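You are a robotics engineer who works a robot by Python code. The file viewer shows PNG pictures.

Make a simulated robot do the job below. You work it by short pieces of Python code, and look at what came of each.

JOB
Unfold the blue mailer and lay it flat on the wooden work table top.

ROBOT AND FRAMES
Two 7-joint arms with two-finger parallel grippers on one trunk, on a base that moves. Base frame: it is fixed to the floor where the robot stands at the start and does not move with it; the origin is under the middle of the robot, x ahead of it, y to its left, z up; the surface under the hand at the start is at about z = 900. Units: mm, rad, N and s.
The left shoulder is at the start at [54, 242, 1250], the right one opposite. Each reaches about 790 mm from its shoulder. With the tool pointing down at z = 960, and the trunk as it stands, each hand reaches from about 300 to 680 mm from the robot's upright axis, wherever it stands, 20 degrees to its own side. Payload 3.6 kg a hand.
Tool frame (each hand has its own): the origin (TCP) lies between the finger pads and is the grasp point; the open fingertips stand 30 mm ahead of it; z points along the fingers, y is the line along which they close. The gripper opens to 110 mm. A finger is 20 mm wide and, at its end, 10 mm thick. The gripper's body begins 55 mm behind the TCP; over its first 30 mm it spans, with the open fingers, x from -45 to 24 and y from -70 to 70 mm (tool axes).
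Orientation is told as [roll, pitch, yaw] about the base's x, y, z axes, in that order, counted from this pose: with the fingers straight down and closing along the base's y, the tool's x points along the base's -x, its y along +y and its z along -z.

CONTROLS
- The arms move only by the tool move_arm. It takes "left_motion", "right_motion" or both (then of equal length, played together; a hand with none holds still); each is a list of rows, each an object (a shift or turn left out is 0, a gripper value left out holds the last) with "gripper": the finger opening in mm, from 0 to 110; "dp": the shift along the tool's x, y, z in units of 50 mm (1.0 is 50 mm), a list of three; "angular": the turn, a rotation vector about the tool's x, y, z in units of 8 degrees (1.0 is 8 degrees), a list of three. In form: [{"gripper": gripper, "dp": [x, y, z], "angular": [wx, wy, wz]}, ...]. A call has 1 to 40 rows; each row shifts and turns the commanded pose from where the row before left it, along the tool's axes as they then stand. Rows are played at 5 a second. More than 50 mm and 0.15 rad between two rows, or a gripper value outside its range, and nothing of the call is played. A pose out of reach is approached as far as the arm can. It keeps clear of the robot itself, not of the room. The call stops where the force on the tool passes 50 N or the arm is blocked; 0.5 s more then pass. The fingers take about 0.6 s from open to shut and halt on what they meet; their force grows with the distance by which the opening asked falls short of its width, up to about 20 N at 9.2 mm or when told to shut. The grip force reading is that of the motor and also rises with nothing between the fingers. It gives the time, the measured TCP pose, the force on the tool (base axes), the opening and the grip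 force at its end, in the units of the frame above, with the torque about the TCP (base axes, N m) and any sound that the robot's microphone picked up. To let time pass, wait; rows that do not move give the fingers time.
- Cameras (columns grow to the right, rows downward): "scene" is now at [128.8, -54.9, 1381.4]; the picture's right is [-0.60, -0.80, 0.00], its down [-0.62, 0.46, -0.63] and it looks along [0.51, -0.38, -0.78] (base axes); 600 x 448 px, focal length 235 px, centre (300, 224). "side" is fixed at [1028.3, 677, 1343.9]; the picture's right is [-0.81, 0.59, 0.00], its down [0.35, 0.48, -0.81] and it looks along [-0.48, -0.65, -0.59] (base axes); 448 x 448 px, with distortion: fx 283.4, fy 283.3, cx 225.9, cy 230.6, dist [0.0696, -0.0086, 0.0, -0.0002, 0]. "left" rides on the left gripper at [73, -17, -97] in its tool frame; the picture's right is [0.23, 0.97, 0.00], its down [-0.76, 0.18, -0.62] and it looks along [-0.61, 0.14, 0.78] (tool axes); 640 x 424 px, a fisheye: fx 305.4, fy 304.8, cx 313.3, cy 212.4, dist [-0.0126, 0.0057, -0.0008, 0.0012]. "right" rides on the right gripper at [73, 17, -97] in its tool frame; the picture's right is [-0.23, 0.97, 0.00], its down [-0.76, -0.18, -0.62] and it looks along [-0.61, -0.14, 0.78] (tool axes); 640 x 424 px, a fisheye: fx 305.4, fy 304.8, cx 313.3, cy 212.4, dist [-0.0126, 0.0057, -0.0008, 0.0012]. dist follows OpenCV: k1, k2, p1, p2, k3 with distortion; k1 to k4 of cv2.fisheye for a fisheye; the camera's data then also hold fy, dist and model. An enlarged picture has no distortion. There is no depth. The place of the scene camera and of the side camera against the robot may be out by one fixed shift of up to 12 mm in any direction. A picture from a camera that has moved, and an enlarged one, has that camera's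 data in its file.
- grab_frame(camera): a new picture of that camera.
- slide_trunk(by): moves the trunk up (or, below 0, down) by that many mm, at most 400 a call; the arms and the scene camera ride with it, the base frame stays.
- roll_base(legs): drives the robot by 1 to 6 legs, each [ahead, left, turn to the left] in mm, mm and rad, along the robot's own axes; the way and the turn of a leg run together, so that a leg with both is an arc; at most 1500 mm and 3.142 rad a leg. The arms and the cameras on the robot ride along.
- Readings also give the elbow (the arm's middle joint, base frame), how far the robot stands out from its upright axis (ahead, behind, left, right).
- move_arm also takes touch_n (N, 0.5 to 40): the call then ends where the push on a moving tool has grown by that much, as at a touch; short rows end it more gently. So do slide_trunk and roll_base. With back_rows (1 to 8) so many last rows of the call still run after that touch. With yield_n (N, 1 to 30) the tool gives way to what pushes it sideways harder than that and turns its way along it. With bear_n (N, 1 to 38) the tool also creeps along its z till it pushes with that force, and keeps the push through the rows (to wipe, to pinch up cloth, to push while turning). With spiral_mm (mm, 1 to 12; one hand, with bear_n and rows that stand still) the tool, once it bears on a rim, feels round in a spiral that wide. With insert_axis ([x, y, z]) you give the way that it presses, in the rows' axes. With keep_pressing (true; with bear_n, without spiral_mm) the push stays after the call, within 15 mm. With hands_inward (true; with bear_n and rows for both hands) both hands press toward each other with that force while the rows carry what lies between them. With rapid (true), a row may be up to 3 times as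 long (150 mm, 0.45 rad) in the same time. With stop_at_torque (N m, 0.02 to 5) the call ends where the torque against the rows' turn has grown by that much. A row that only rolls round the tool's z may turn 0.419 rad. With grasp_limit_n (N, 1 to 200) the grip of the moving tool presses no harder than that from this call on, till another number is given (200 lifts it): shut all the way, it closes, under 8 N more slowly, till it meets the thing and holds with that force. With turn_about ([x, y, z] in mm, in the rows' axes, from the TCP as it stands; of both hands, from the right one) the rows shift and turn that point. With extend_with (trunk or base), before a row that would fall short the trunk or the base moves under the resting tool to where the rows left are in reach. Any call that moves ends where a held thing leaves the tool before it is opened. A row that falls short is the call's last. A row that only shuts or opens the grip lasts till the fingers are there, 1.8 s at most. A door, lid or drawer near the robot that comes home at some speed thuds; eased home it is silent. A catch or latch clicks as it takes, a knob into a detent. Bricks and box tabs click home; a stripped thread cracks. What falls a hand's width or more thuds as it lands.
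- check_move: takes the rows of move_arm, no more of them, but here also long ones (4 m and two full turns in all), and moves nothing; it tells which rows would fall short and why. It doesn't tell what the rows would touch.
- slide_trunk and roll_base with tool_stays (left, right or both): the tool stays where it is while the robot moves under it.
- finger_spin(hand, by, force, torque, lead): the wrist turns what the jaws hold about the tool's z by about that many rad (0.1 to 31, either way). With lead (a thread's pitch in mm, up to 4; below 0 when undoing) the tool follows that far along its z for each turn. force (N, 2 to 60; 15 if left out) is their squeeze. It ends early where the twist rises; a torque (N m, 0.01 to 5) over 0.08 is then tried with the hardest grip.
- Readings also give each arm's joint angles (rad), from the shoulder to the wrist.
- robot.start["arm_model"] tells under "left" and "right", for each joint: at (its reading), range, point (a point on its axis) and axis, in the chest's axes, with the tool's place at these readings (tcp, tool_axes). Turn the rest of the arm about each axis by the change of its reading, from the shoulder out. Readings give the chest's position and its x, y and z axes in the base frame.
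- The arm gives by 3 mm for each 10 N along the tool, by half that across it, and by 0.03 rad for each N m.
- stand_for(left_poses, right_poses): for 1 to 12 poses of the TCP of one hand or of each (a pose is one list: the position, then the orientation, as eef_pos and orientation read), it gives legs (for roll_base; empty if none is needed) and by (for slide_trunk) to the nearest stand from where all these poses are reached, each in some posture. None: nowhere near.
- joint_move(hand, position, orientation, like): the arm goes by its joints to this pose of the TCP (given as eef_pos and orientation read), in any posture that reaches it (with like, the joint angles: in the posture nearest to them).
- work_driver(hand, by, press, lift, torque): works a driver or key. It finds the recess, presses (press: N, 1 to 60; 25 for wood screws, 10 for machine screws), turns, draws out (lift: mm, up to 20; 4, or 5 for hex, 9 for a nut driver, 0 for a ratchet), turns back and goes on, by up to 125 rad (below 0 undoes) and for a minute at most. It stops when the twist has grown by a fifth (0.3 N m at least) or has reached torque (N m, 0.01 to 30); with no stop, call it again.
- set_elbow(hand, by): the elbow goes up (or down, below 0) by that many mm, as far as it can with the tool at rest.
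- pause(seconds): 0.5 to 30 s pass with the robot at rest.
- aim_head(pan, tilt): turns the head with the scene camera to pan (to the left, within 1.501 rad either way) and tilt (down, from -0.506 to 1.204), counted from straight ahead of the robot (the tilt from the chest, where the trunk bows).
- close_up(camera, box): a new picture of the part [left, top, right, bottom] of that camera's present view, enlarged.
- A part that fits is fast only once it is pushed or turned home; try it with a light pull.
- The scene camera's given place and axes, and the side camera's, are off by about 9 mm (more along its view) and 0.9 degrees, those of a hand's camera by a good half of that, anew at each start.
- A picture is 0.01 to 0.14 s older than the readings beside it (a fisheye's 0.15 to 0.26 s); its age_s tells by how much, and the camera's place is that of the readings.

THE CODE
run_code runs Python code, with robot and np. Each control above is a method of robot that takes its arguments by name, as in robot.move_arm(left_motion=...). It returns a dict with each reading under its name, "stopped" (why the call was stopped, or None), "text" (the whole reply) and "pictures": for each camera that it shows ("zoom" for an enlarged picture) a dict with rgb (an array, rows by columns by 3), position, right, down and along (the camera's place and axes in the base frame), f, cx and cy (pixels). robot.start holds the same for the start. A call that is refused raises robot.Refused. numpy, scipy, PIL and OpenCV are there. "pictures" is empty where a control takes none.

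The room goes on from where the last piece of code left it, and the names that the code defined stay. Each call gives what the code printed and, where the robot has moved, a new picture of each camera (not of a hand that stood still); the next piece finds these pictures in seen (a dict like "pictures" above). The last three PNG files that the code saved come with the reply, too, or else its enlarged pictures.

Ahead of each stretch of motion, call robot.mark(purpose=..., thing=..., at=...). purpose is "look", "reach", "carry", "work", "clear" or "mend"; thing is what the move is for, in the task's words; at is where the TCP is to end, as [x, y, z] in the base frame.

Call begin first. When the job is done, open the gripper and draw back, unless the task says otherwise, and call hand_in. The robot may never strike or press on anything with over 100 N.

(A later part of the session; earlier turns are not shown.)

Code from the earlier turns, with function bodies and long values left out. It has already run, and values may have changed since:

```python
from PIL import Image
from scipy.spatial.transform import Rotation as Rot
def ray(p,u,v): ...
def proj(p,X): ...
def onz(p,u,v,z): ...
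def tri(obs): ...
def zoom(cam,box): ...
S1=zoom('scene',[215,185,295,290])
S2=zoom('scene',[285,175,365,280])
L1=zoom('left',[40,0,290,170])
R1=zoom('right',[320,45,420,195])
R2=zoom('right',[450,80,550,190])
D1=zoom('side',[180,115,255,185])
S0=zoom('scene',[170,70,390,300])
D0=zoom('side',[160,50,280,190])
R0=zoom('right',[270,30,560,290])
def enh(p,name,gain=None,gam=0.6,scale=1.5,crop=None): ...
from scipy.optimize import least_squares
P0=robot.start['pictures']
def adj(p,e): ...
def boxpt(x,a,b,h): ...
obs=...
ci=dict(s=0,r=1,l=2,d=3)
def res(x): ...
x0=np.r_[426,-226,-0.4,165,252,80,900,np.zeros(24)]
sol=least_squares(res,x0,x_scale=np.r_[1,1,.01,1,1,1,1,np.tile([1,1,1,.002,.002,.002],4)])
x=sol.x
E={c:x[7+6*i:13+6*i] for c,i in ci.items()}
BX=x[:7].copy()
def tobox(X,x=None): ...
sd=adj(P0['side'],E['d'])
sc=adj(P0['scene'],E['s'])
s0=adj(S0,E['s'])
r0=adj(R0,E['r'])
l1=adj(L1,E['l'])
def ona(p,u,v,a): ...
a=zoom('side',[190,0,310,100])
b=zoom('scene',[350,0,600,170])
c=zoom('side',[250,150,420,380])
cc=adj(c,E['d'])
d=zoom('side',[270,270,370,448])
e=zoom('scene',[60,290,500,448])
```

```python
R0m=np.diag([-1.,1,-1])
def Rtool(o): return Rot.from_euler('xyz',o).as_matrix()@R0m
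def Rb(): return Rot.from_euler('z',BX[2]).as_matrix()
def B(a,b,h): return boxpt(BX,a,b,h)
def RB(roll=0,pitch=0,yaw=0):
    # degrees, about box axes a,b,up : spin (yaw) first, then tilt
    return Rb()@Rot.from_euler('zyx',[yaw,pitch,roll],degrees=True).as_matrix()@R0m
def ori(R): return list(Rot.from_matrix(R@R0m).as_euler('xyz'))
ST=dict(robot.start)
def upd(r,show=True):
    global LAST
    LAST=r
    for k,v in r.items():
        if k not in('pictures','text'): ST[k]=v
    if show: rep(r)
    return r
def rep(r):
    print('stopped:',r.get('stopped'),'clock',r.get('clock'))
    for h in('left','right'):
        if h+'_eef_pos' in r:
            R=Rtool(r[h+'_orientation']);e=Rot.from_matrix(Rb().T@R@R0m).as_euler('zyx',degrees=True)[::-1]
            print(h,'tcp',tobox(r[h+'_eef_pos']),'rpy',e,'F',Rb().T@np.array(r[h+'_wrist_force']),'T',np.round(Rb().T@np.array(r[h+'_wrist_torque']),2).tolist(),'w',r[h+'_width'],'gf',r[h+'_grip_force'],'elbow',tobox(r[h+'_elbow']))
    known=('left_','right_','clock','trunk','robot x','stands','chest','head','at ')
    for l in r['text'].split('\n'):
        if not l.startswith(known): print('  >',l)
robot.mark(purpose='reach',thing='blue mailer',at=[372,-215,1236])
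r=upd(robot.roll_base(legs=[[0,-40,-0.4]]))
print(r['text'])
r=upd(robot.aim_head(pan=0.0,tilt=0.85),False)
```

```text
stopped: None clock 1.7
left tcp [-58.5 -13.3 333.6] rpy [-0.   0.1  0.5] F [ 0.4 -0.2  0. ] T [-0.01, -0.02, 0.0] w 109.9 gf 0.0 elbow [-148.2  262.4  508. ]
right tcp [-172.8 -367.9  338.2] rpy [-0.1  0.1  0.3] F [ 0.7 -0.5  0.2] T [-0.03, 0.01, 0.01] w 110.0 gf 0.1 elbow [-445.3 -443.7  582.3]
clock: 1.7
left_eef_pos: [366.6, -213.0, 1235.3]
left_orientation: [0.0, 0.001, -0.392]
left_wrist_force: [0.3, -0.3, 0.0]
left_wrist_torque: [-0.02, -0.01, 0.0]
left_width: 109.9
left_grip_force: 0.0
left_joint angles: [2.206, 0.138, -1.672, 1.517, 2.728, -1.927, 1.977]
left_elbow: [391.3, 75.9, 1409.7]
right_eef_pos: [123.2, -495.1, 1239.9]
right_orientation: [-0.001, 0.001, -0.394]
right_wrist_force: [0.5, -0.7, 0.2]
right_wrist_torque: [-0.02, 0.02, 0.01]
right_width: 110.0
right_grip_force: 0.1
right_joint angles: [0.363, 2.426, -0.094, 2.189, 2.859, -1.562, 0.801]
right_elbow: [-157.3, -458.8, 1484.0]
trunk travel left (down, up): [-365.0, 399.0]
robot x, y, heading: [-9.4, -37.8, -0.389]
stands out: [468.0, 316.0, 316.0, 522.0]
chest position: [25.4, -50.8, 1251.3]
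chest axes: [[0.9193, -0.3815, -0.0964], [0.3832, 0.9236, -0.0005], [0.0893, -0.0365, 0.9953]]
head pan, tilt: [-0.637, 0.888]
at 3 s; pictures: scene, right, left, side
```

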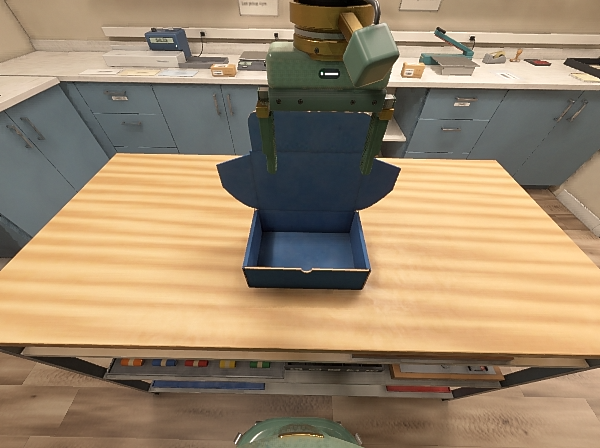

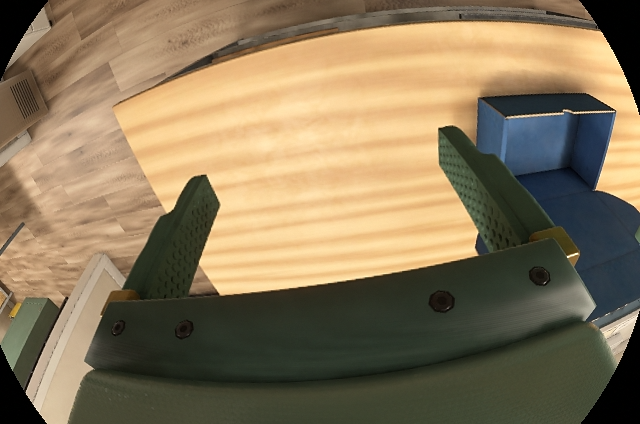

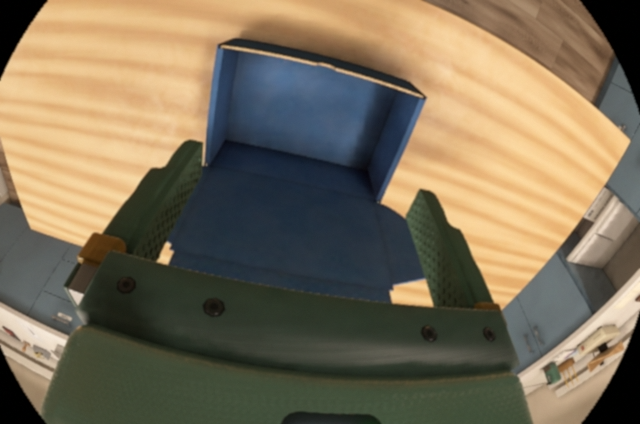

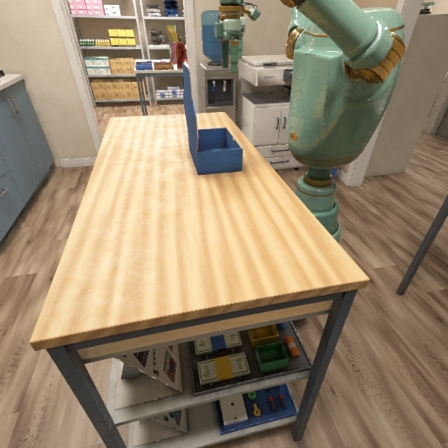

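```python
from scipy.spatial.transform import Slerp
def cur(h): return np.array(ST[h+'_eef_pos'],float),Rtool(ST[h+'_orientation'])
def rows_from(p,R,poses):
    rows=[]
    for q,Q,g in poses:
        dp=R.T@(q-p)/50;w=Rot.from_matrix(R.T@Q).as_rotvec()/np.radians(8)
        row={'dp':[float(v) for v in dp],'angular':[float(v) for v in w]}
        if g is not None: row['gripper']=float(np.clip(g,0,110))
        rows.append(row);p,R=q,Q
    return rows
def path(p,R,wps,step=30,astep=7,n=None,g0=None,ease=True,smooth=True):
    # wps: list of (pos base, R or None, gripper or None); returns list of poses
    P=[p];Rs=[R];G=[g0]
    for w in wps:
        P.append(np.array(w[0],float));Rs.append(Rs[-1] if w[1] is None else w[1]);G.append(w[2] if len(w)>2 and w[2] is not None else G[-1])
    L=[max(np.linalg.norm(P[i+1]-P[i])/step,np.degrees(Rot.from_matrix(Rs[i].T@Rs[i+1]).magnitude())/astep,1e-3) for i in range(len(P)-1)]
    T=np.r_[0,np.cumsum(L)]
    if n is None:n=int(np.ceil(T[-1]*(1.18 if ease else 1)))
    n=max(n,1);u=np.arange(1,n+1)/n
    if ease and n>3:
        v=np.minimum(1,np.minimum((np.arange(n)+.8)/2.2,(n-np.arange(n)-.2)/2.2));u=np.cumsum(v)/v.sum()
    t=np.clip(u*T[-1],0,T[-1]);sl=Slerp(T,Rot.from_matrix(np.array(Rs)));P=np.array(P)
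    if smooth and len(P)>2:
        from scipy.interpolate import PchipInterpolator
        f=PchipInterpolator(T,P,axis=0)
    else: f=lambda s:np.array([np.interp(s,T,P[:,k]) for k in range(3)])
    out=[]
    for s in t:
        if all(g is not None for g in G): g=np.interp(s,T,G)
        else:
            i=min(np.searchsorted(T,s-1e-9),len(T)-1);g=G[max(i,1)]
        out.append((f(s),sl(s).as_matrix(),g))
    return out
def plan(left=None,right=None,step=30,astep=7,n=None,start={},**kw):
    d={};ns=[]
    for h,w in(('left',left),('right',right)):
        if w: ns.append(len(path(*(start.get(h) or cur(h)),w,step,astep,**kw)))
    n=n or max(ns)
    for h,w in(('left',left),('right',right)):
        if w:
            p,R=start.get(h) or cur(h)
            g0=ST[h+'_width'] if any(len(x)>2 and x[2] is not None for x in w) else None
            d[h+'_motion']=rows_from(p,R,path(p,R,w,step,astep,n=n,g0=g0,**kw))
    return d
def chk(d):
    t=robot.check_move(**d)['text'];print(len(next(iter(d.values()))),'rows:',t)
d=plan(left=[(B(-15,10,160),RB(),None),(B(-10,10,33),RB(),None)],right=[(B(-20,-135,200),RB(),50),(B(-5,-121,95),RB(),40)])
chk(d)
S3=zoom('scene',[225,190,390,305]);L3=zoom('left',[190,20,440,220])
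```

```text
17 rows: right hand would fall short: row 14, 15, 16 (row 14: joint 1, 2 at its end (1 is at the shoulder); short by 27.0 mm and 0.0 rad; another posture of the arm reaches the last pose; with extend_with the robot looks for a place from which the rows are in reach)
at 3 s; pictures: scene, side, 034_zoom.png, 035_zoom.png
```

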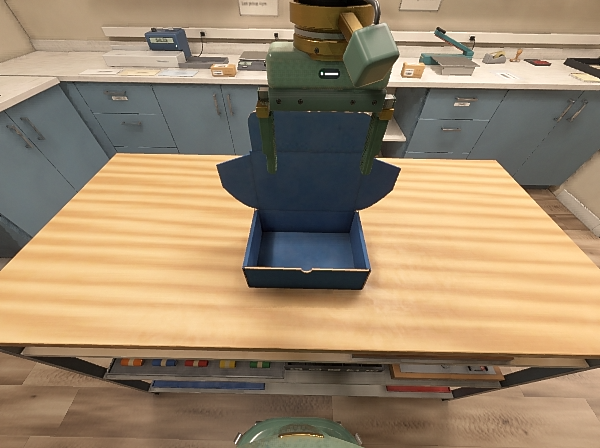

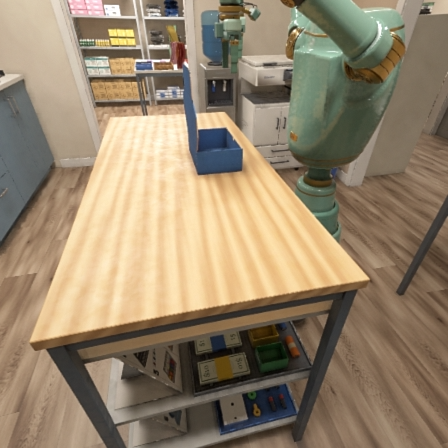

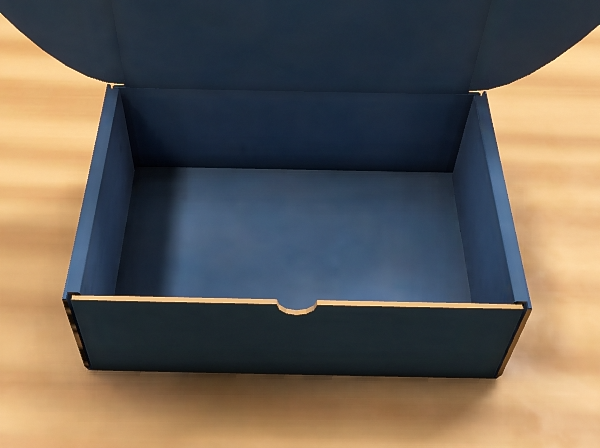

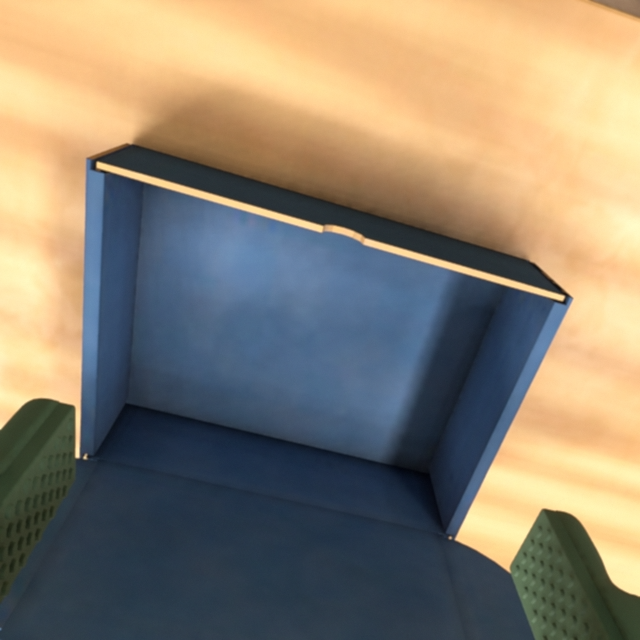

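```python
AM=robot.start['arm_model']
def chest(): return np.array(ST['chest position'],float),np.array(ST['chest axes'],float).T
def fk(h,q,ch=None,allp=False):
    m=AM[h];T=np.eye(4);pts=[]
    for i in range(7):
        ax=np.array(m['axis'][i]);ax=ax/np.linalg.norm(ax);pt=np.array(m['point'][i])
        pts.append(T[:3,:3]@pt+T[:3,3])
        Ri=Rot.from_rotvec(ax*(q[i]-m['at'][i])).as_matrix();Ti=np.eye(4);Ti[:3,:3]=Ri;Ti[:3,3]=pt-Ri@pt;T=T@Ti
    cp,cR=ch or chest()
    p=cp+cR@(T[:3,:3]@np.array(m['tcp'])+T[:3,3]);R=cR@T[:3,:3]@np.array(m['tool_axes']).T
    if allp: return p,R,[cp+cR@x for x in pts]
    return p,R
for h in('left','right'):
    p,R=fk(h,ST[h+'_joint angles']);print(h,p-cur(h)[0],np.degrees(Rot.from_matrix(R.T@cur(h)[1]).magnitude()))
def ik(h,p,R,q0,ch=None,w=0.5):
    rg=np.array(AM[h]['range'])
    def f(q):
        a,b=fk(h,q,ch);return np.r_[a-p,200*Rot.from_matrix(R.T@b).as_rotvec(),w*(q-q0)]
    s=least_squares(f,np.clip(q0,rg[:,0]+.02,rg[:,1]-.02),bounds=(rg[:,0]+.01,rg[:,1]-.01),max_nfev=60)
    return s.x,np.linalg.norm(s.fun[:6]),np.min(np.minimum(s.x-rg[:,0],rg[:,1]-s.x))
rng=np.random.default_rng(0)
np.set_printoptions(precision=2)
for h,tp in(('right',B(-5,-121,95)),('left',B(-10,10,33))):
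    rg=np.array(AM[h]['range']);out=[]
    for k in range(40):
        q,e,m=ik(h,tp,RB(),rng.uniform(rg[:,0],rg[:,1]))
        if e<1: out.append((m,q))
    for m,q in sorted(out,key=lambda t:-t[0])[:14]: print(h,round(m,2),q,tobox(fk(h,q,allp=True)[2][3]))
np.set_printoptions(precision=1)
```

```text
left [-0.7  0.5  1. ] 0.13762120798146418
right [-0.3  1.1  0.2] 0.07046652737350242
right 0.77 [ 1.45  0.56 -1.48  1.74  2.   -1.92  1.8 ] [-139.93 -377.14  289.38]
right 0.77 [ 1.51  0.56 -1.57  1.74  2.01 -1.83  1.77] [-137.32 -377.73  305.11]
right 0.77 [ 1.55  0.56 -1.62  1.74  2.01 -1.79  1.76] [-136.01 -377.56  313.99]
right 0.77 [ 1.49  0.56 -1.54  1.74  2.   -1.86  1.78] [-138.28 -377.64  299.09]
right 0.72 [ 1.72  0.54 -1.85  1.74  2.04 -1.57  1.67] [-131.19 -371.64  356.23]
right 0.56 [ 1.63  0.55 -1.73  1.74 -2.14  1.68 -2.45] [-133.46 -375.9   334.13]
right 0.45 [ 1.92  0.46 -2.11  1.74 -1.77  1.32 -2.32] [-128.92 -352.81  406.65]
right 0.39 [ 1.4   0.55 -1.42  1.74 -2.44  1.98 -2.61] [-141.98 -376.12  278.45]
right 0.3 [ 1.04  0.42 -0.94  1.74  2.06 -2.56  2.07] [-165.04 -342.93  190.26]
right 0.01 [ 0.95  0.35 -0.8   1.74  2.19 -2.85  2.25] [-174.4  -323.41  165.92]
right 0.01 [ 2.21  0.2  -2.56  1.74 -1.2   0.87 -2.37] [-136.81 -282.82  485.76]
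left 0.58 [ 1.47  0.18 -1.7   1.45  1.89 -1.66  1.8 ] [-113.68  273.85  281.76]
left 0.58 [ 1.49  0.17 -1.74  1.45  1.9  -1.62  1.79] [-112.09  272.74  289.03]
left 0.56 [ 1.56  0.16 -1.83  1.45  1.94 -1.53  1.76] [-109.    269.11  305.91]
left 0.5 [ 1.71  0.1  -2.04  1.45  2.04 -1.31  1.68] [-105.3   253.08  348.06]
left 0.5 [ 1.02  0.1  -1.09  1.45  1.7  -2.3   1.93] [-160.58  251.62  170.3 ]
left 0.43 [ 1.77  0.07 -2.13  1.45 -1.71  1.22 -2.18] [-105.65  243.56  365.02]
left 0.4 [ 1.79  0.05 -2.17  1.45 -1.67  1.18 -2.18] [-106.06  239.68  370.9 ]
left 0.31 [ 1.85  0.01 -2.25  1.45  2.18 -1.1   1.56] [-107.97  228.06  386.3 ]
left 0.31 [ 1.85  0.01 -2.26  1.45 -1.55  1.09 -2.17] [-108.06  227.7   386.84]
left 0.07 [ 0.74 -0.15 -0.63  1.45  2.2   2.8   2.63] [-216.51  182.9   116.61]
left 0.01 [ 2.03 -0.18 -2.56  1.45 -1.03  0.81 -2.29] [-124.92  174.29  431.93]
left 0.01 [ 0.6  -0.39 -0.33  1.45  1.11 -2.85  1.68] [-255.19  117.91  112.57]
left 0.01 [ 0.7  -0.2  -0.57  1.45  1.48 -2.85  1.95] [-225.08  169.78  113.18]
left 0.01 [ 0.7  -0.2  -0.57  1.45  1.48 -2.85  1.95] [-225.03  169.85  113.2 ]
at 3 s; pictures: none, as the robot has not moved
```

```python
for wp in [B(-20,-300,330),B(-10,-200,260),B(-10,-330,200),B(-130,-330,150),B(-120,-160,300)]:
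    chk(plan(right=[(wp,RB(),50),(B(-5,-125,150),RB(),40),(B(-5,-121,85),RB(),40)]))
q0=np.array(ST['right_joint angles'])
for tgt in [B(-40,-170,220),B(-60,-260,260)]:
    q1,e,m=ik('right',tgt,RB(),np.array([1.75,0.6,-1.7,1.74,2.2,-1.7,1.75]))
    print(q1,e,m)
    for s in np.linspace(0,1,9):
        p,R,pts=fk('right',q0+s*(q1-q0),allp=True);print(round(s,2),tobox(p),'z',Rb().T@R[:,2],'wrist',tobox(pts[5]),'elbow',tobox(pts[3]))
```

```text
20 rows: right hand would fall short: row 16, 17, 18, 19 (row 16: joint 1, 2 at its end (1 is at the shoulder); short by 19.0 mm and 0.0 rad; another posture of the arm reaches the last pose; with extend_with the robot looks for a place from which the rows are in reach)
18 rows: right hand would fall short: row 14, 15, 16, 17 (row 14: joint 1, 2 at its end (1 is at the shoulder); short by 17.0 mm and 0.0 rad; another posture of the arm reaches the last pose; with extend_with the robot looks for a place from which the rows are in reach)
20 rows: right hand would fall short: row 16, 17, 18, 19 (row 16: joint 1, 2 at its end (1 is at the shoulder); short by 13.0 mm and 0.0 rad; another posture of the arm reaches the last pose; with extend_with the robot looks for a place from which the rows are in reach)
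20 rows: right hand would fall short: row 16, 17, 18, 19, 20 (row 16: joint 1, 2 at its end (1 is at the shoulder); short by 14.0 mm and 0.0 rad; another posture of the arm reaches the last pose; with extend_with the robot looks for a place from which the rows are in reach)
19 rows: right hand would fall short: row 15, 16, 17, 18 (row 15: joint 1, 2 at its end (1 is at the shoulder); short by 25.0 mm and 0.0 rad; another posture of the arm reaches the last pose; with extend_with the robot looks for a place from which the rows are in reach)
[ 1.9  0.7 -1.7  1.9  2.4 -1.9  1.8] 0.0004957879008529948 0.48959817149120566
0.0 [-173.5 -367.5  338.4] z [ 0. -0. -1.] wrist [-173.5 -367.4  528.4] elbow [-447.2 -445.3  581.6]
0.12 [-174.8 -396.8  319. ] z [ 0.1  0.2 -1. ] wrist [-187.8 -428.2  506. ] elbow [-469.4 -493.3  522.6]
0.25 [-165.5 -402.6  287.4] z [ 0.1  0.3 -0.9] wrist [-184.1 -462.6  466.7] elbow [-466.  -527.9  457.8]
0.38 [-144.9 -384.3  254.9] z [ 0.1  0.4 -0.9] wrist [-160.5 -466.5  425.5] elbow [-437.2 -547.3  398.6]
0.5 [-118.3 -346.2  230.1] z [ 0.   0.5 -0.9] wrist [-123.4 -440.3  395.1] elbow [-387.9 -550.9  355. ]
0.62 [ -92.4 -296.1  216.1] z [-0.   0.5 -0.9] wrist [ -84.  -388.6  381.8] elbow [-326.7 -539.2  334.1]
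0.75 [ -71.6 -244.1  211.2] z [-0.1  0.4 -0.9] wrist [ -53.6 -319.6  384.7] elbow [-263.9 -513.2  338.7]
0.88 [ -55.6 -199.7  212.7] z [-0.1  0.2 -1. ] wrist [ -39.  -243.3  396.9] elbow [-209.9 -475.1  367.1]
1.0 [ -40. -170.  220.] z [ 0.  0. -1.] wrist [ -40. -170.  410.] elbow [-173.1 -427.1  413.6]
[ 2.1  1.  -1.7  2.   2.5 -2.   1.7] 0.0009354652900204016 0.33844234027614783
0.0 [-173.5 -367.5  338.4] z [ 0. -0. -1.] wrist [-173.5 -367.4  528.4] elbow [-447.2 -445.3  581.6]
0.12 [-182.  -398.3  325.7] z [ 0.1  0.1 -1. ] wrist [-193.5 -424.6  513.5] elbow [-475.7 -487.1  529.4]
0.25 [-180.9 -409.4  301.1] z [ 0.1  0.3 -1. ] wrist [-198.  -460.6  483.2] elbow [-481.3 -519.3  471.2]
0.38 [-168.3 -401.2  274.2] z [ 0.1  0.4 -0.9] wrist [-184.1 -472.4  449.6] elbow [-463.6 -540.7  416.8]
0.5 [-147.4 -377.4  252.9] z [ 0.   0.4 -0.9] wrist [-155.7 -459.9  423.8] elbow [-426.2 -550.8  375. ]
0.62 [-123.2 -344.1  241. ] z [-0.   0.4 -0.9] wrist [-121.2 -426.2  412.3] elbow [-376.1 -549.7  352.7]
0.75 [-100.1 -308.9  238.7] z [-0.1  0.4 -0.9] wrist [ -89.9 -376.7  415.9] elbow [-321.9 -538.   353. ]
0.88 [ -79.3 -279.   245. ] z [-0.1  0.2 -1. ] wrist [ -68.8 -318.7  430.5] elbow [-272.7 -516.7  375.6]
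1.0 [ -60. -260.  260.] z [ 0.  0. -1.] wrist [ -60. -260.  450.] elbow [-236.5 -487.1  416.9]
at 3 s; pictures: scene, side
```

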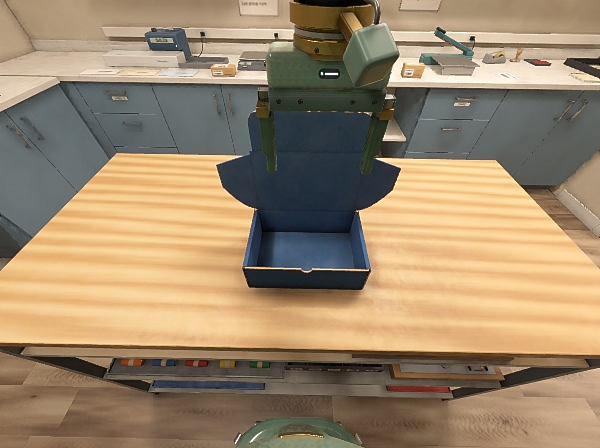

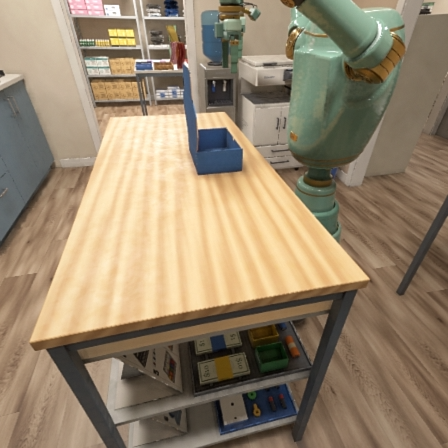

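```python
tgt=B(-35,-185,205)
q1,e,m=ik('right',tgt,RB(),np.array([1.7,0.7,-1.7,1.8,2.2,-1.8,1.75]))
robot.mark(purpose='reach',thing="blue mailer's right side wall",at=[float(v) for v in tgt])
r=upd(robot.joint_move(hand='right',position=[float(v) for v in tgt],orientation=[float(v) for v in ori(RB())],like=[float(v) for v in q1]))
print(r['right_joint angles'])
d=plan(left=[(B(-25,12,170),RB(),None),(B(-15,12,48),RB(),None)],right=[(B(-8,-124,135),RB(),40)])
chk(d)
```

```text
stopped: None clock 7.0
left tcp [-58.7 -13.6 333.7] rpy [-0.   0.1  0.6] F [-0.5  0.7  0. ] T [0.02, -0.03, 0.04] w 109.9 gf 0.0 elbow [-146.2  260.5  506. ]
right tcp [ -34.6 -184.4  204.7] rpy [-0.   0.1  0.3] F [0.3 0.9 0.6] T [0.01, 0.02, 0.0] w 110.0 gf 0.1 elbow [-177.5 -438.2  396.6]
[1.866, 0.785, -1.665, 1.948, 2.33, -1.901, 1.77]
12 rows: every row is in reach
at 7 s; pictures: scene, right, side
```

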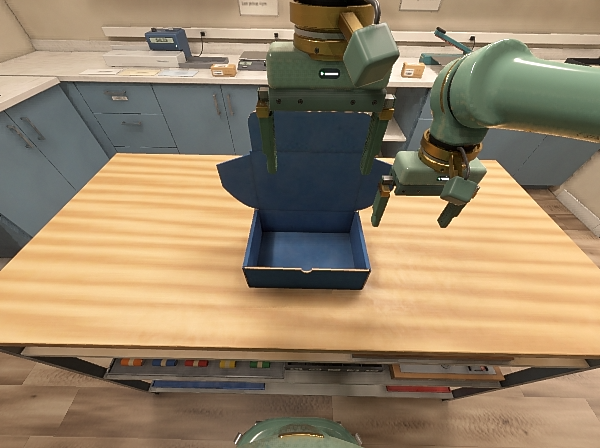

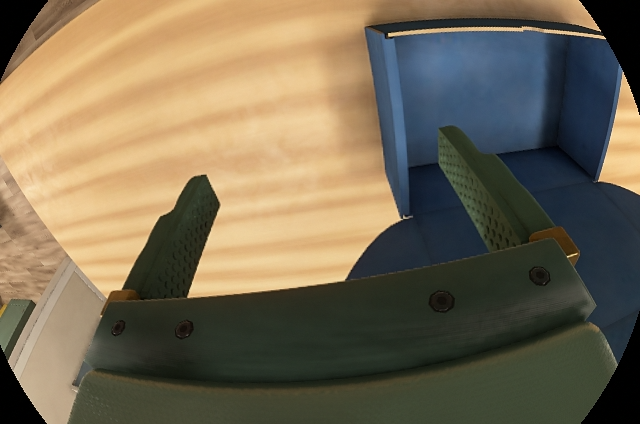

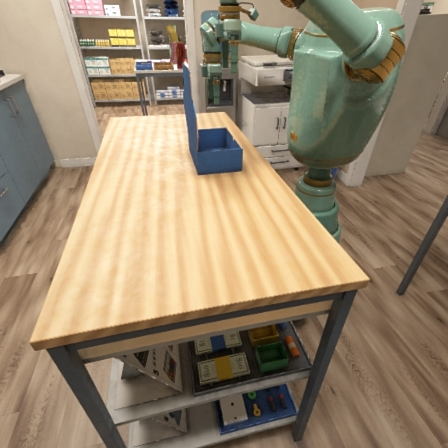

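```python
from PIL import ImageDraw
def overlay(p,lines,name,scale=1.5,gain=220,gam=.7):
    a=(np.clip(p['rgb']/gain,0,1)**gam*255).astype(np.uint8)
    im=Image.fromarray(a).resize((int(a.shape[1]*scale),int(a.shape[0]*scale)),Image.BICUBIC);dr=ImageDraw.Draw(im)
    for L in lines:
        L=np.array(L);pts=np.concatenate([np.linspace(L[i],L[i+1],8) for i in range(len(L)-1)])
        uv=(proj(p,pts)+.5)*scale;dr.line([tuple(x) for x in uv],fill=(255,0,0),width=1)
    im.save(name)
def boxlines():
    D,W,H=BX[3]/2,BX[4]/2,BX[5]
    c=[(-D,W),(-D,-W),(D,-W),(D,W),(-D,W)]
    return [[B(a,b,H) for a,b in c],[B(a,b,0) for a,b in c]]+[[B(a,b,0),B(a,b,H)] for a,b in c[:4]]
def fingerlines(h):
    p,R=cur(h);w=ST[h+'_width']/2;out=[]
    for s in(-1,1):
        out.append([p+R@np.array(v) for v in[(10,s*w,-30),(10,s*w,30),(-10,s*w,30),(-10,s*w,-30)]])
        out.append([p+R@np.array(v) for v in[(10,s*w,30),(10,s*(w+10),30),(10,s*(w+10),5)]])
    return out
R4=zoom('right',[345,5,635,235])
overlay(R4,boxlines()+fingerlines('right'),'a.png',scale=1.8)
R5=zoom('right',[100,100,560,330])
overlay(R5,boxlines()+fingerlines('right'),'b.png',scale=1.8)
```

```text
at 7 s; pictures: a.png, b.png
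```

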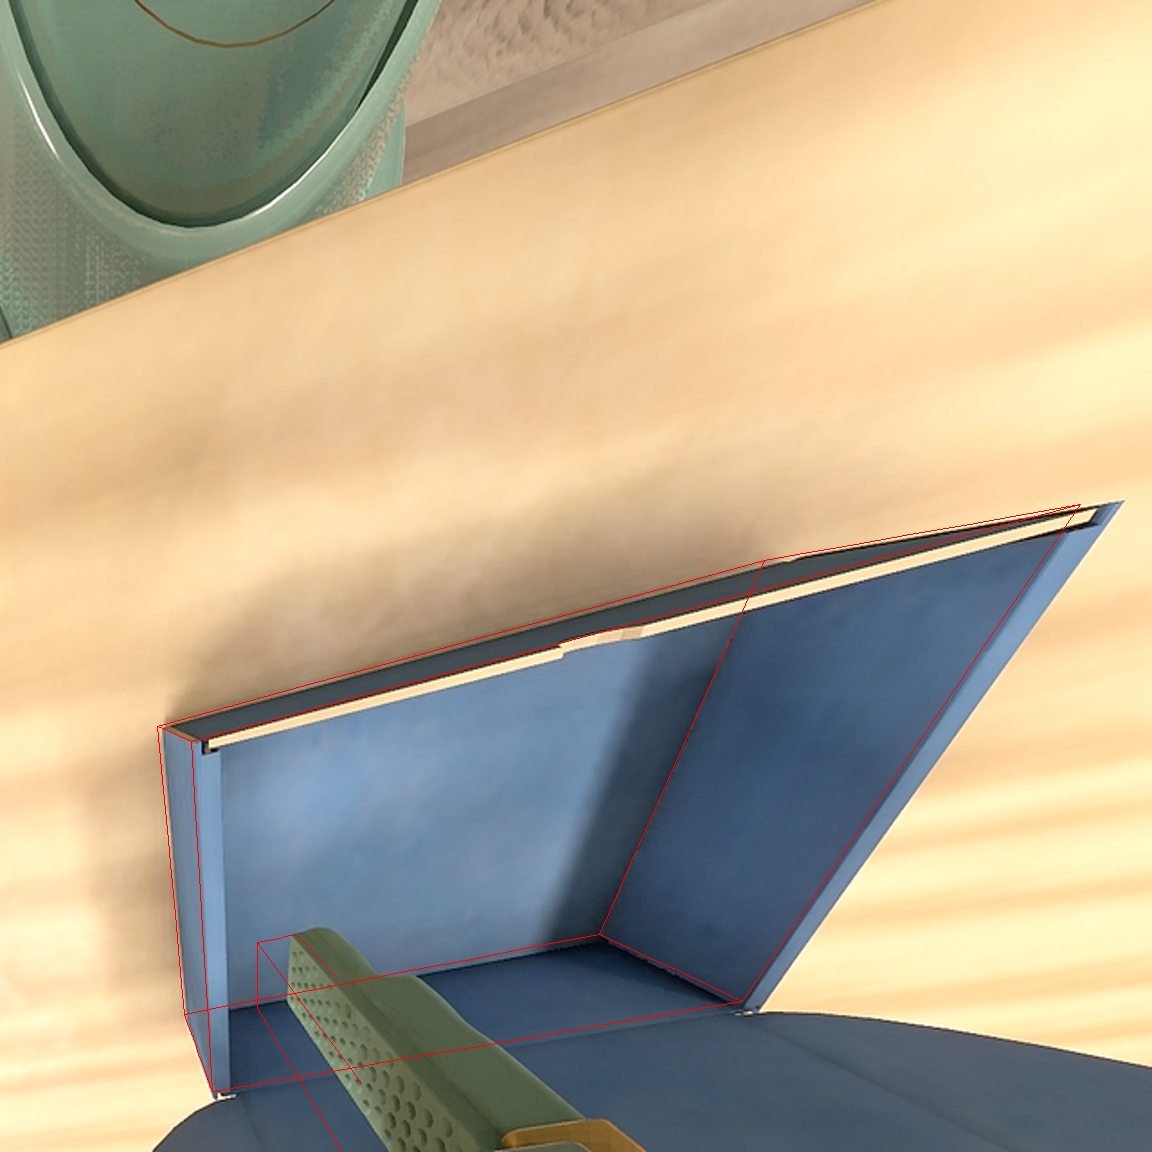

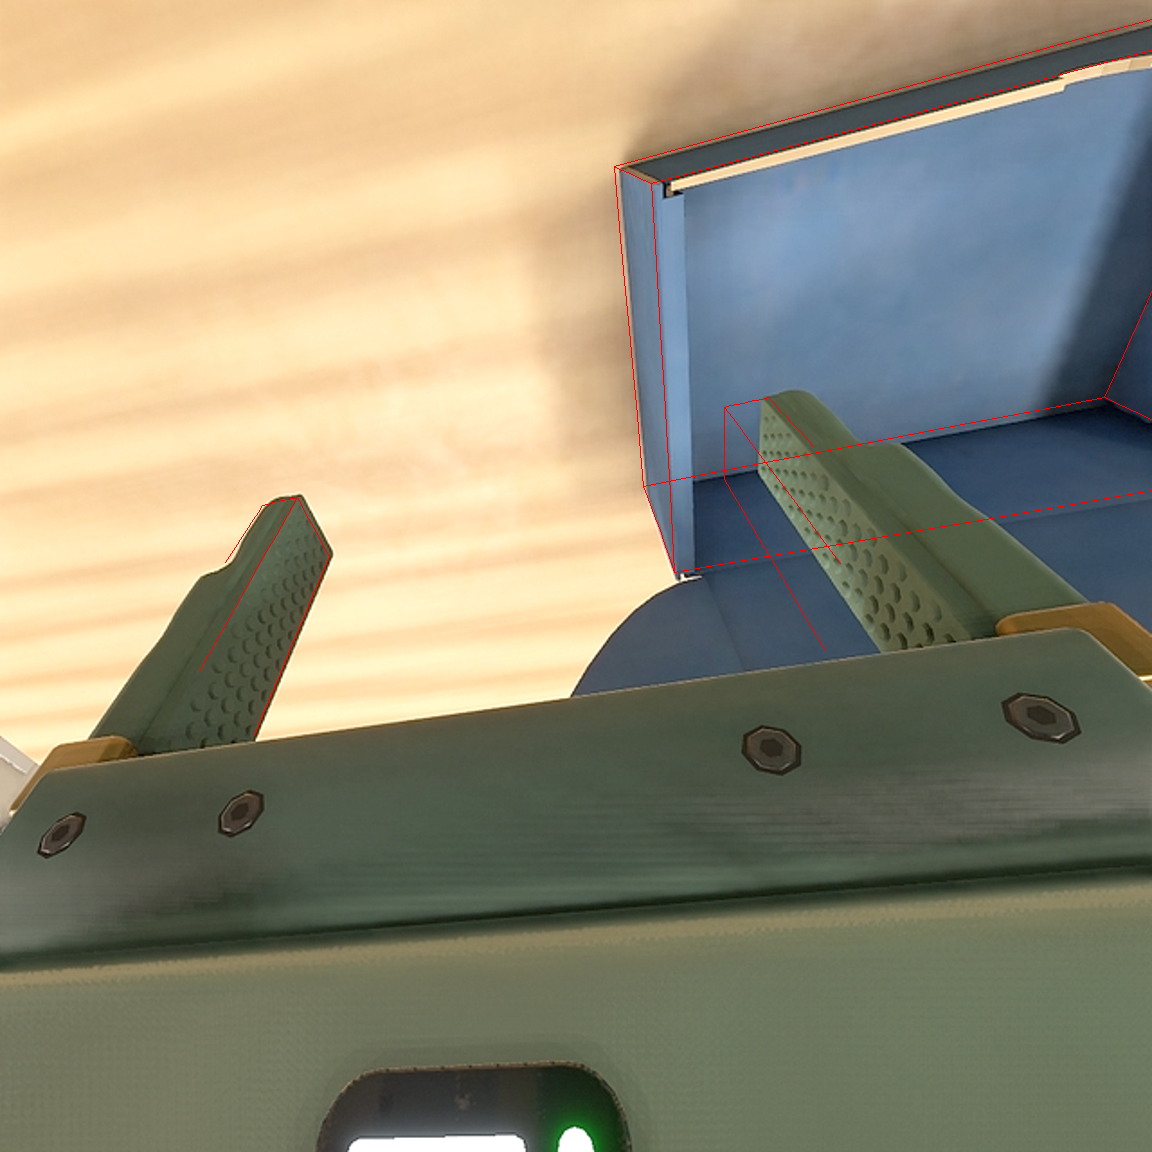

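```python
L5=zoom('left',[100,100,540,330])
overlay(L5,fingerlines('left'),'b.png',scale=1.8)
FP={h:cur(h) for h in('left','right')}
```

```text
at 7 s; pictures: b.png
```

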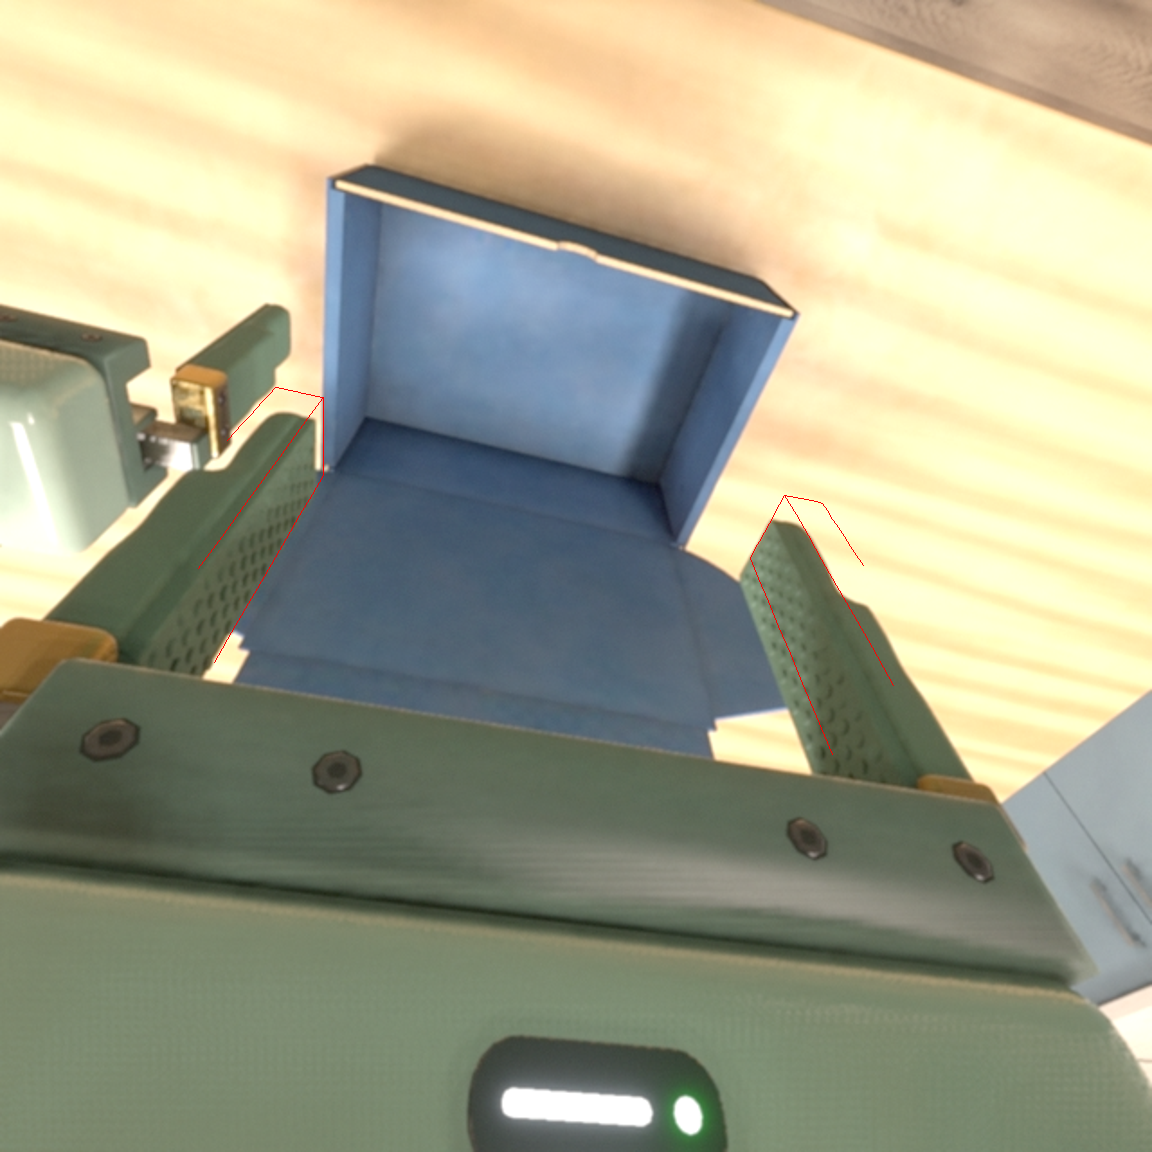

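```python
def adjc(p,e):
    q=dict(p);C=np.array([p['right'],p['down'],p['along']]).T
    q['position']=np.array(p['position'])+C@e[:3]
    C2=C@Rot.from_rotvec(e[3:]).as_matrix()
    q['right'],q['down'],q['along']=C2.T
    return q
def s18(u,v): return u/1.8-.5,v/1.8-.5
obs2=obs+[('r',R4,*s18(199,742),(-1,-1,1)),('r',R4,*s18(1124,502),(-1,1,1)),('r',R4,*s18(218,1098),(1,-1,1)),('r',R4,*s18(755,1012),(1,1,1)),('r',R4,*s18(165,727),(-1,-1,0)),('r',R4,*s18(789,560),(-1,1,0)),
('s',S3,62,298,(-1,1,1)),('s',S3,532,309,(-1,-1,1)),('s',S3,108,85,(1,1,1)),('s',S3,487,92,(1,-1,1)),('s',S3,85,369,(-1,1,0)),('s',S3,501,377,(-1,-1,0)),
('l',L3,87,159,(-1,-1,1)),('l',L3,573,299,(-1,1,1)),('l',L3,80,457,(1,-1,1)),('l',L3,453,539,(1,1,1)),('l',L3,130,144,(-1,-1,0)),('l',L3,531,261,(-1,1,0))]
fob=[('r',R5,*s18(302,495),(10,-55,30)),('r',R5,*s18(334,555),(-10,-55,30)),('r',R5,*s18(760,400),(10,55,30)),('r',R5,*s18(758,468),(-10,55,30)),
('l',L5,*s18(315,419),(10,-55,30)),('l',L5,*s18(316,486),(-10,-55,30)),('l',L5,*s18(773,520),(10,55,30)),('l',L5,*s18(741,577),(-10,55,30))]
def res2(x):
    r=[]
    for c,p,u,v,(a,b,h) in obs2:
        q=adjc(p,x[7+6*ci[c]:13+6*ci[c]]);X=boxpt(x,a*x[3]/2,b*x[4]/2,h*x[5])
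        o,d=ray(q,u,v);w=X-o;r+=list((w-d*(w@d))/1.0)
    for c,p,u,v,t in fob:
        q=adjc(p,x[7+6*ci[c]:13+6*ci[c]]);pp,RR=FP['right' if c=='r' else 'left'];X=pp+RR@np.array(t)
        o,d=ray(q,u,v);w=X-o;r+=list((w-d*(w@d))/.7)
    for c,i in ci.items():
        k=1 if c in'sd' else .55
        e=x[7+6*i:13+6*i];r+=list(e[:3]/(7*k))+list(e[3:]/(0.01*k))
    r.append((x[6]-900)/3)
    return np.array(r)
sol=least_squares(res2,np.r_[BX,np.zeros(24)],x_scale=np.r_[1,1,.01,1,1,1,1,np.tile([1,1,1,.002,.002,.002],4)]);x=sol.x
np.set_printoptions(precision=3)
print(x[:7]);print(x[7:].reshape(4,6));np.set_printoptions(precision=1)
print(np.linalg.norm(res2(x)[:3*(len(obs2)+len(fob))].reshape(-1,3),axis=1))
EC={n:x[7+6*i:13+6*i] for n,i in dict(scene=0,right=1,left=2,side=3).items()};BX=x[:7].copy()
def zc(cam,box): return adjc(zoom(cam,box),EC[cam])
r4=adjc(R4,EC['right'])
print('strip inner edge',tobox(onz(r4,*s18(220,753),BX[6]+BX[5])),tobox(onz(r4,*s18(230,1090),BX[6]+BX[5])))
overlay(r4,boxlines()+fingerlines('right'),'a.png',scale=1.8)
```

```text
[ 428.864 -228.311   -0.396  166.281  254.505   83.457  897.641]
[[-3.748 -1.513 -0.628  0.009 -0.004 -0.017]
 [-4.02   0.198  8.88   0.002 -0.002 -0.009]
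 [ 1.923 -2.535 -2.211  0.012  0.003 -0.014]
 [ 2.958  3.362 -3.991  0.002 -0.002 -0.008]]
[0.6 0.2 1.2 8.8 0.2 0.8 0.7 1.7 0.7 0.9 0.6 0.4 1.3 1.3 1.1 0.8 1.5 0.7 1.8 0.5 0.3 0.5 1.2 0.3 1.  0.5 0.4 0.1 0.8 1.5 1.3 0.4 1.4 1.2 1.6 1.2 2.3
 0.9 1.1 1.1 0.5 0.7 2.8 1.6 1.9 1.1 0.9]
strip inner edge [ -78.7 -120.3   83.5] [  78.8 -120.4   83.5]
at 7 s; pictures: a.png
```

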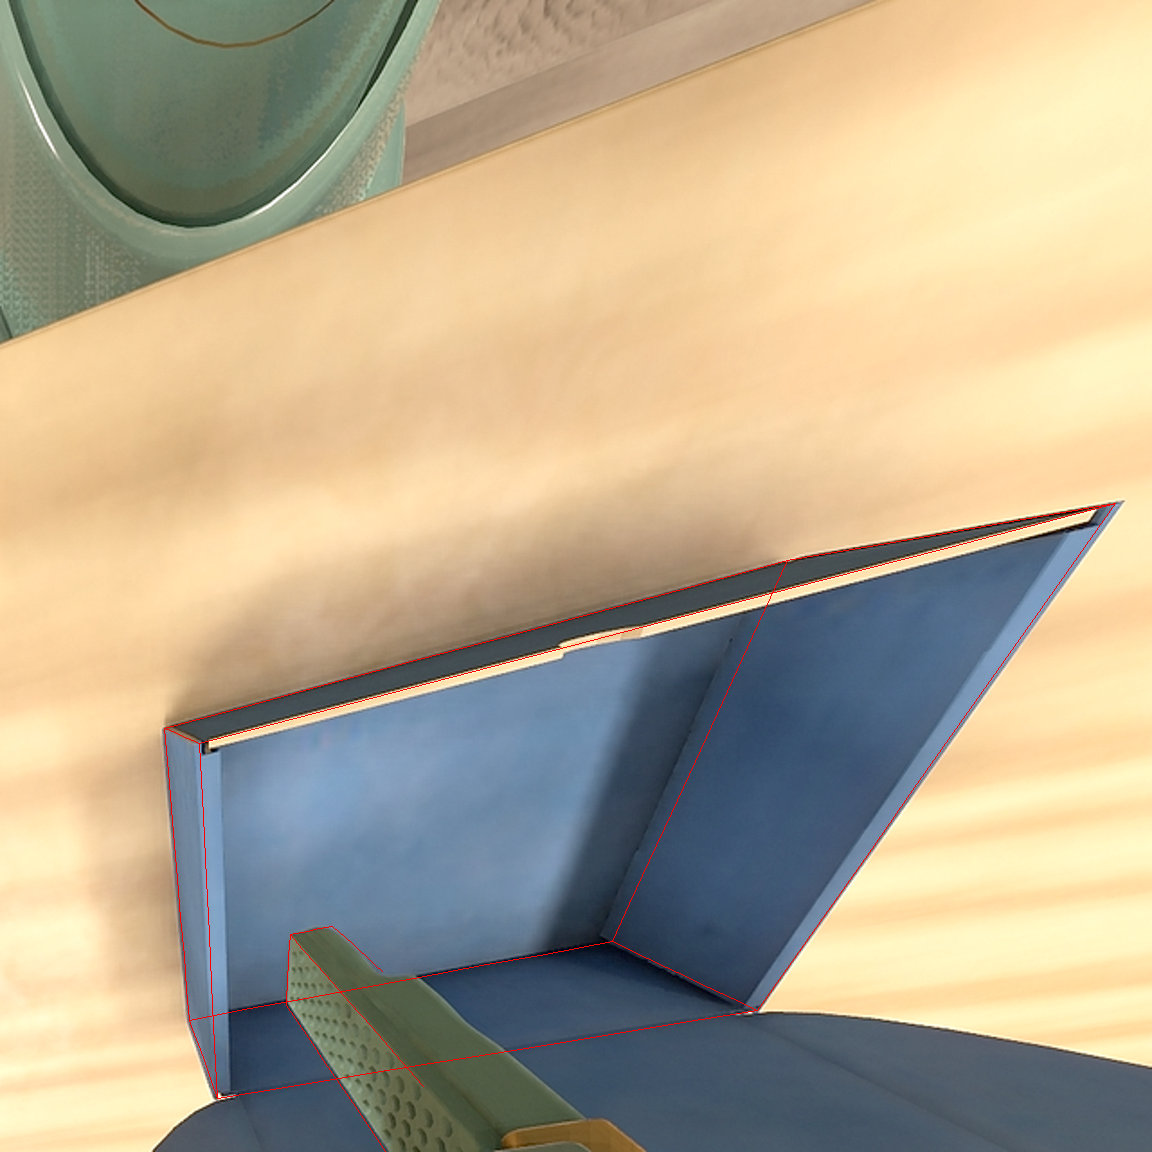

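```python
pl,Rl=cur('left');pr,Rr=cur('right')
n=15
PL=path(pl,Rl,[(B(-25,14,170),RB(),None),(B(-14,12,42),RB(),None)],n=n)
PR=[(pr,Rr,110)]*3+path(pr,Rr,[(B(-10,-127,150),RB(),50),(B(-3,-123,118),RB(),34),(B(-3,-123,88),RB(),30)],n=n-3,g0=110)
d=dict(left_motion=rows_from(pl,Rl,PL),right_motion=rows_from(pr,Rr,PR))
for a,b in zip(PL,PR): print(tobox(a[0]),tobox(b[0]),round(b[2]))
t=robot.check_move(**d)['text'];print(t)
if 'every row' in t:
    robot.mark(purpose='reach',thing="blue mailer's floor and right side wall",at=[float(v) for v in B(-3,-123,88)])
    r=upd(robot.move_arm(**d))
    Z={'dp':[0,0,0]}
    robot.mark(purpose='work',thing="blue mailer's floor (hold it down)",at=[float(v) for v in B(-14,12,33)])
    r=upd(robot.move_arm(left_motion=[Z]*4,bear_n=22,keep_pressing=True))
```

```text
[-61.1  -8.3 330. ] [ -40.1 -181.1  208.8] 110
[-55.7  -4.4 312.4] [ -40.1 -181.1  208.8] 110
[-49.4  -0.1 290.7] [ -40.1 -181.1  208.8] 110
[-43.6   3.7 269. ] [ -37.8 -175.9  206.1] 106
[-38.2   7.  247.2] [ -32.9 -165.1  199.7] 98
[-33.5   9.7 225.3] [ -27.3 -153.3  190.8] 88
[-29.5  11.9 203.2] [ -22.2 -143.3  181. ] 78
[-26.3  13.4 181.1] [ -17.5 -135.4  170.4] 68
[-23.8  14.4 158.9] [ -13.2 -129.7  159.1] 58
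[-21.4  15.  136.6] [  -9.1 -126.5  147.3] 48
[-19.1  15.  114.2] [  -5.1 -124.2  133.7] 42
[-17.   14.6  91.6] [  -3.  -123.   119.2] 35
[-15.3  13.7  68.9] [  -3. -123.  105.] 32
[-14.3  12.6  50.3] [  -3.  -123.    93.3] 31
[-14.  12.  42.] [  -3. -123.   88.] 30
every row is in reach
stopped: None clock 11.2
left tcp [-15.3  11.1  42.4] rpy [-0.   0.1  0.3] F [-0.2 -1.  -0.3] T [0.02, -0.02, -0.01] w 109.9 gf 0.0 elbow [-107.4  269.   320.5]
right tcp [  -2.6 -122.6   87.8] rpy [-0.1 -0.2 -0.1] F [ 0.1  0.8 -0.6] T [-0.04, -0.02, 0.01] w 30.4 gf 0.0 elbow [-144.4 -375.3  325.7]
  > left joints allow a turn about the tool's z of: [4.887, -1.745]
  > right joints allow a turn about the tool's z of: [0.873, -4.712]
stopped: None clock 12.1
left tcp [-15.6  10.9  35.1] rpy [-0.  -0.1 -0.2] F [-0.3  3.8 23.6] T [0.16, 0.04, 0.01] w 109.9 gf 0.0 elbow [-115.7  269.4  315. ]
right tcp [  -4.2 -123.    87.3] rpy [-0.1 -0.2 -0.1] F [-0.1  0.3  0.3] T [0.04, -0.01, -0.05] w 30.4 gf 0.1 elbow [-144.4 -375.3  325.7]
  > left joints allow a turn about the tool's z of: [4.887, -1.571]
at 12 s; pictures: scene, right, left, side
```

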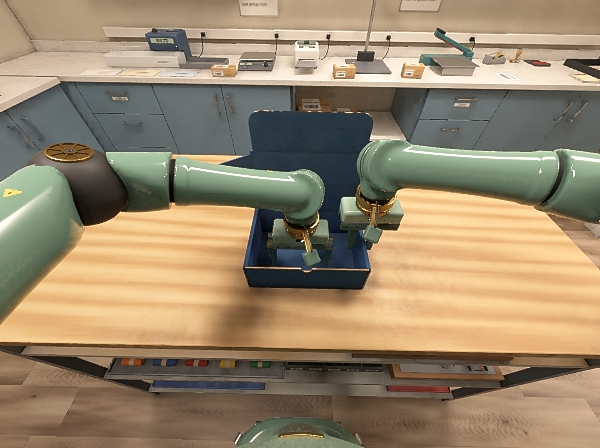

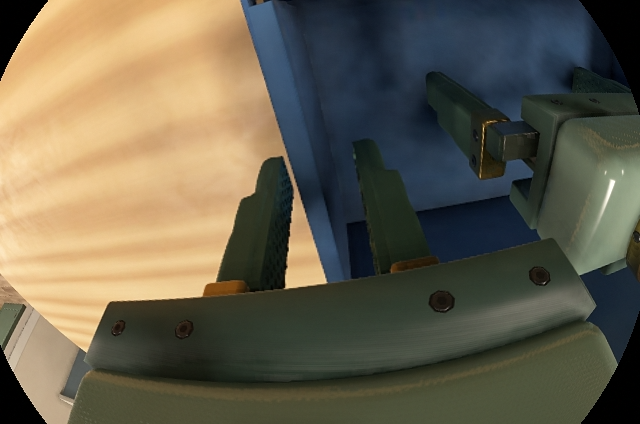

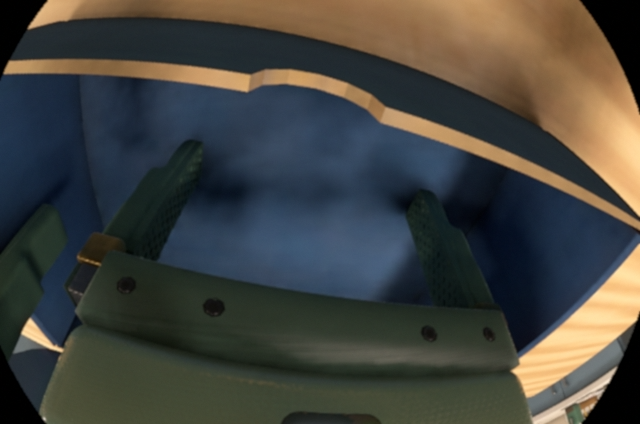

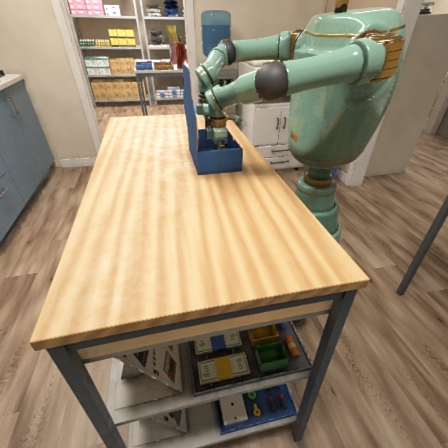

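```python
BX[5]-=900-BX[6];BX[6]=900.
def look(items):
    for i,(cam,box,*o) in enumerate(items):
        p=zc(cam,box);LK[i]=p
        a=p['rgb'];enh(p,'abc'[i]+'.png',gain=o[0] if o else 200,gam=.65,scale=900/max(a.shape[:2]))
LK={}
before=zc('right',[220,0,420,280])
robot.mark(purpose='work',thing="blue mailer's right inner wall (draw its tabs out)",at=[float(v) for v in B(-3,-123,93)])
r=upd(robot.move_arm(right_motion=[{'gripper':0}],grasp_limit_n=7))
r=upd(robot.move_arm(right_motion=[{'dp':[0,0,-2/50]}]*4+[Z]*2))
enh(before,'c.png',gain=120,gam=.65,scale=900/640)
look([('right',[220,0,420,280],120),('scene',[320,190,400,300])])
```

```text
stopped: None clock 14.1
left tcp [-15.6  10.9  32.6] rpy [-0.  -0.1 -0.2] F [-1.7  6.1 23.1] T [0.05, 0.08, 0.01] w 109.9 gf 0.0 elbow [-112.9  269.4  312.7]
right tcp [  -4.2 -124.7   85. ] rpy [ 0.1 -0.2 -0.4] F [-1.9 -3.7 -0.2] T [-0.09, 0.02, -0.03] w 9.5 gf 10.4 elbow [-143.1 -375.2  324.4]
  > right joints allow a turn about the tool's z of: [0.873, -4.538]
stopped: None clock 15.7
left tcp [-15.2  10.9  33.2] rpy [-0.3 -0.1 -0.1] F [-2.7  5.4 23.2] T [-0.05, 0.1, 0.05] w 109.9 gf 0.1 elbow [-112.   273.5  311.3]
right tcp [  -4.  -124.8   89.8] rpy [-0.1 -0.1 -0.4] F [  1.4  -2.6 -10.6] T [-0.09, -0.01, -0.01] w 9.6 gf 9.7 elbow [-143.6 -378.4  327.8]
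  > right joints allow a turn about the tool's z of: [0.873, -4.538]
at 16 s; pictures: scene, right, side, c.png, a.png, b.png
```

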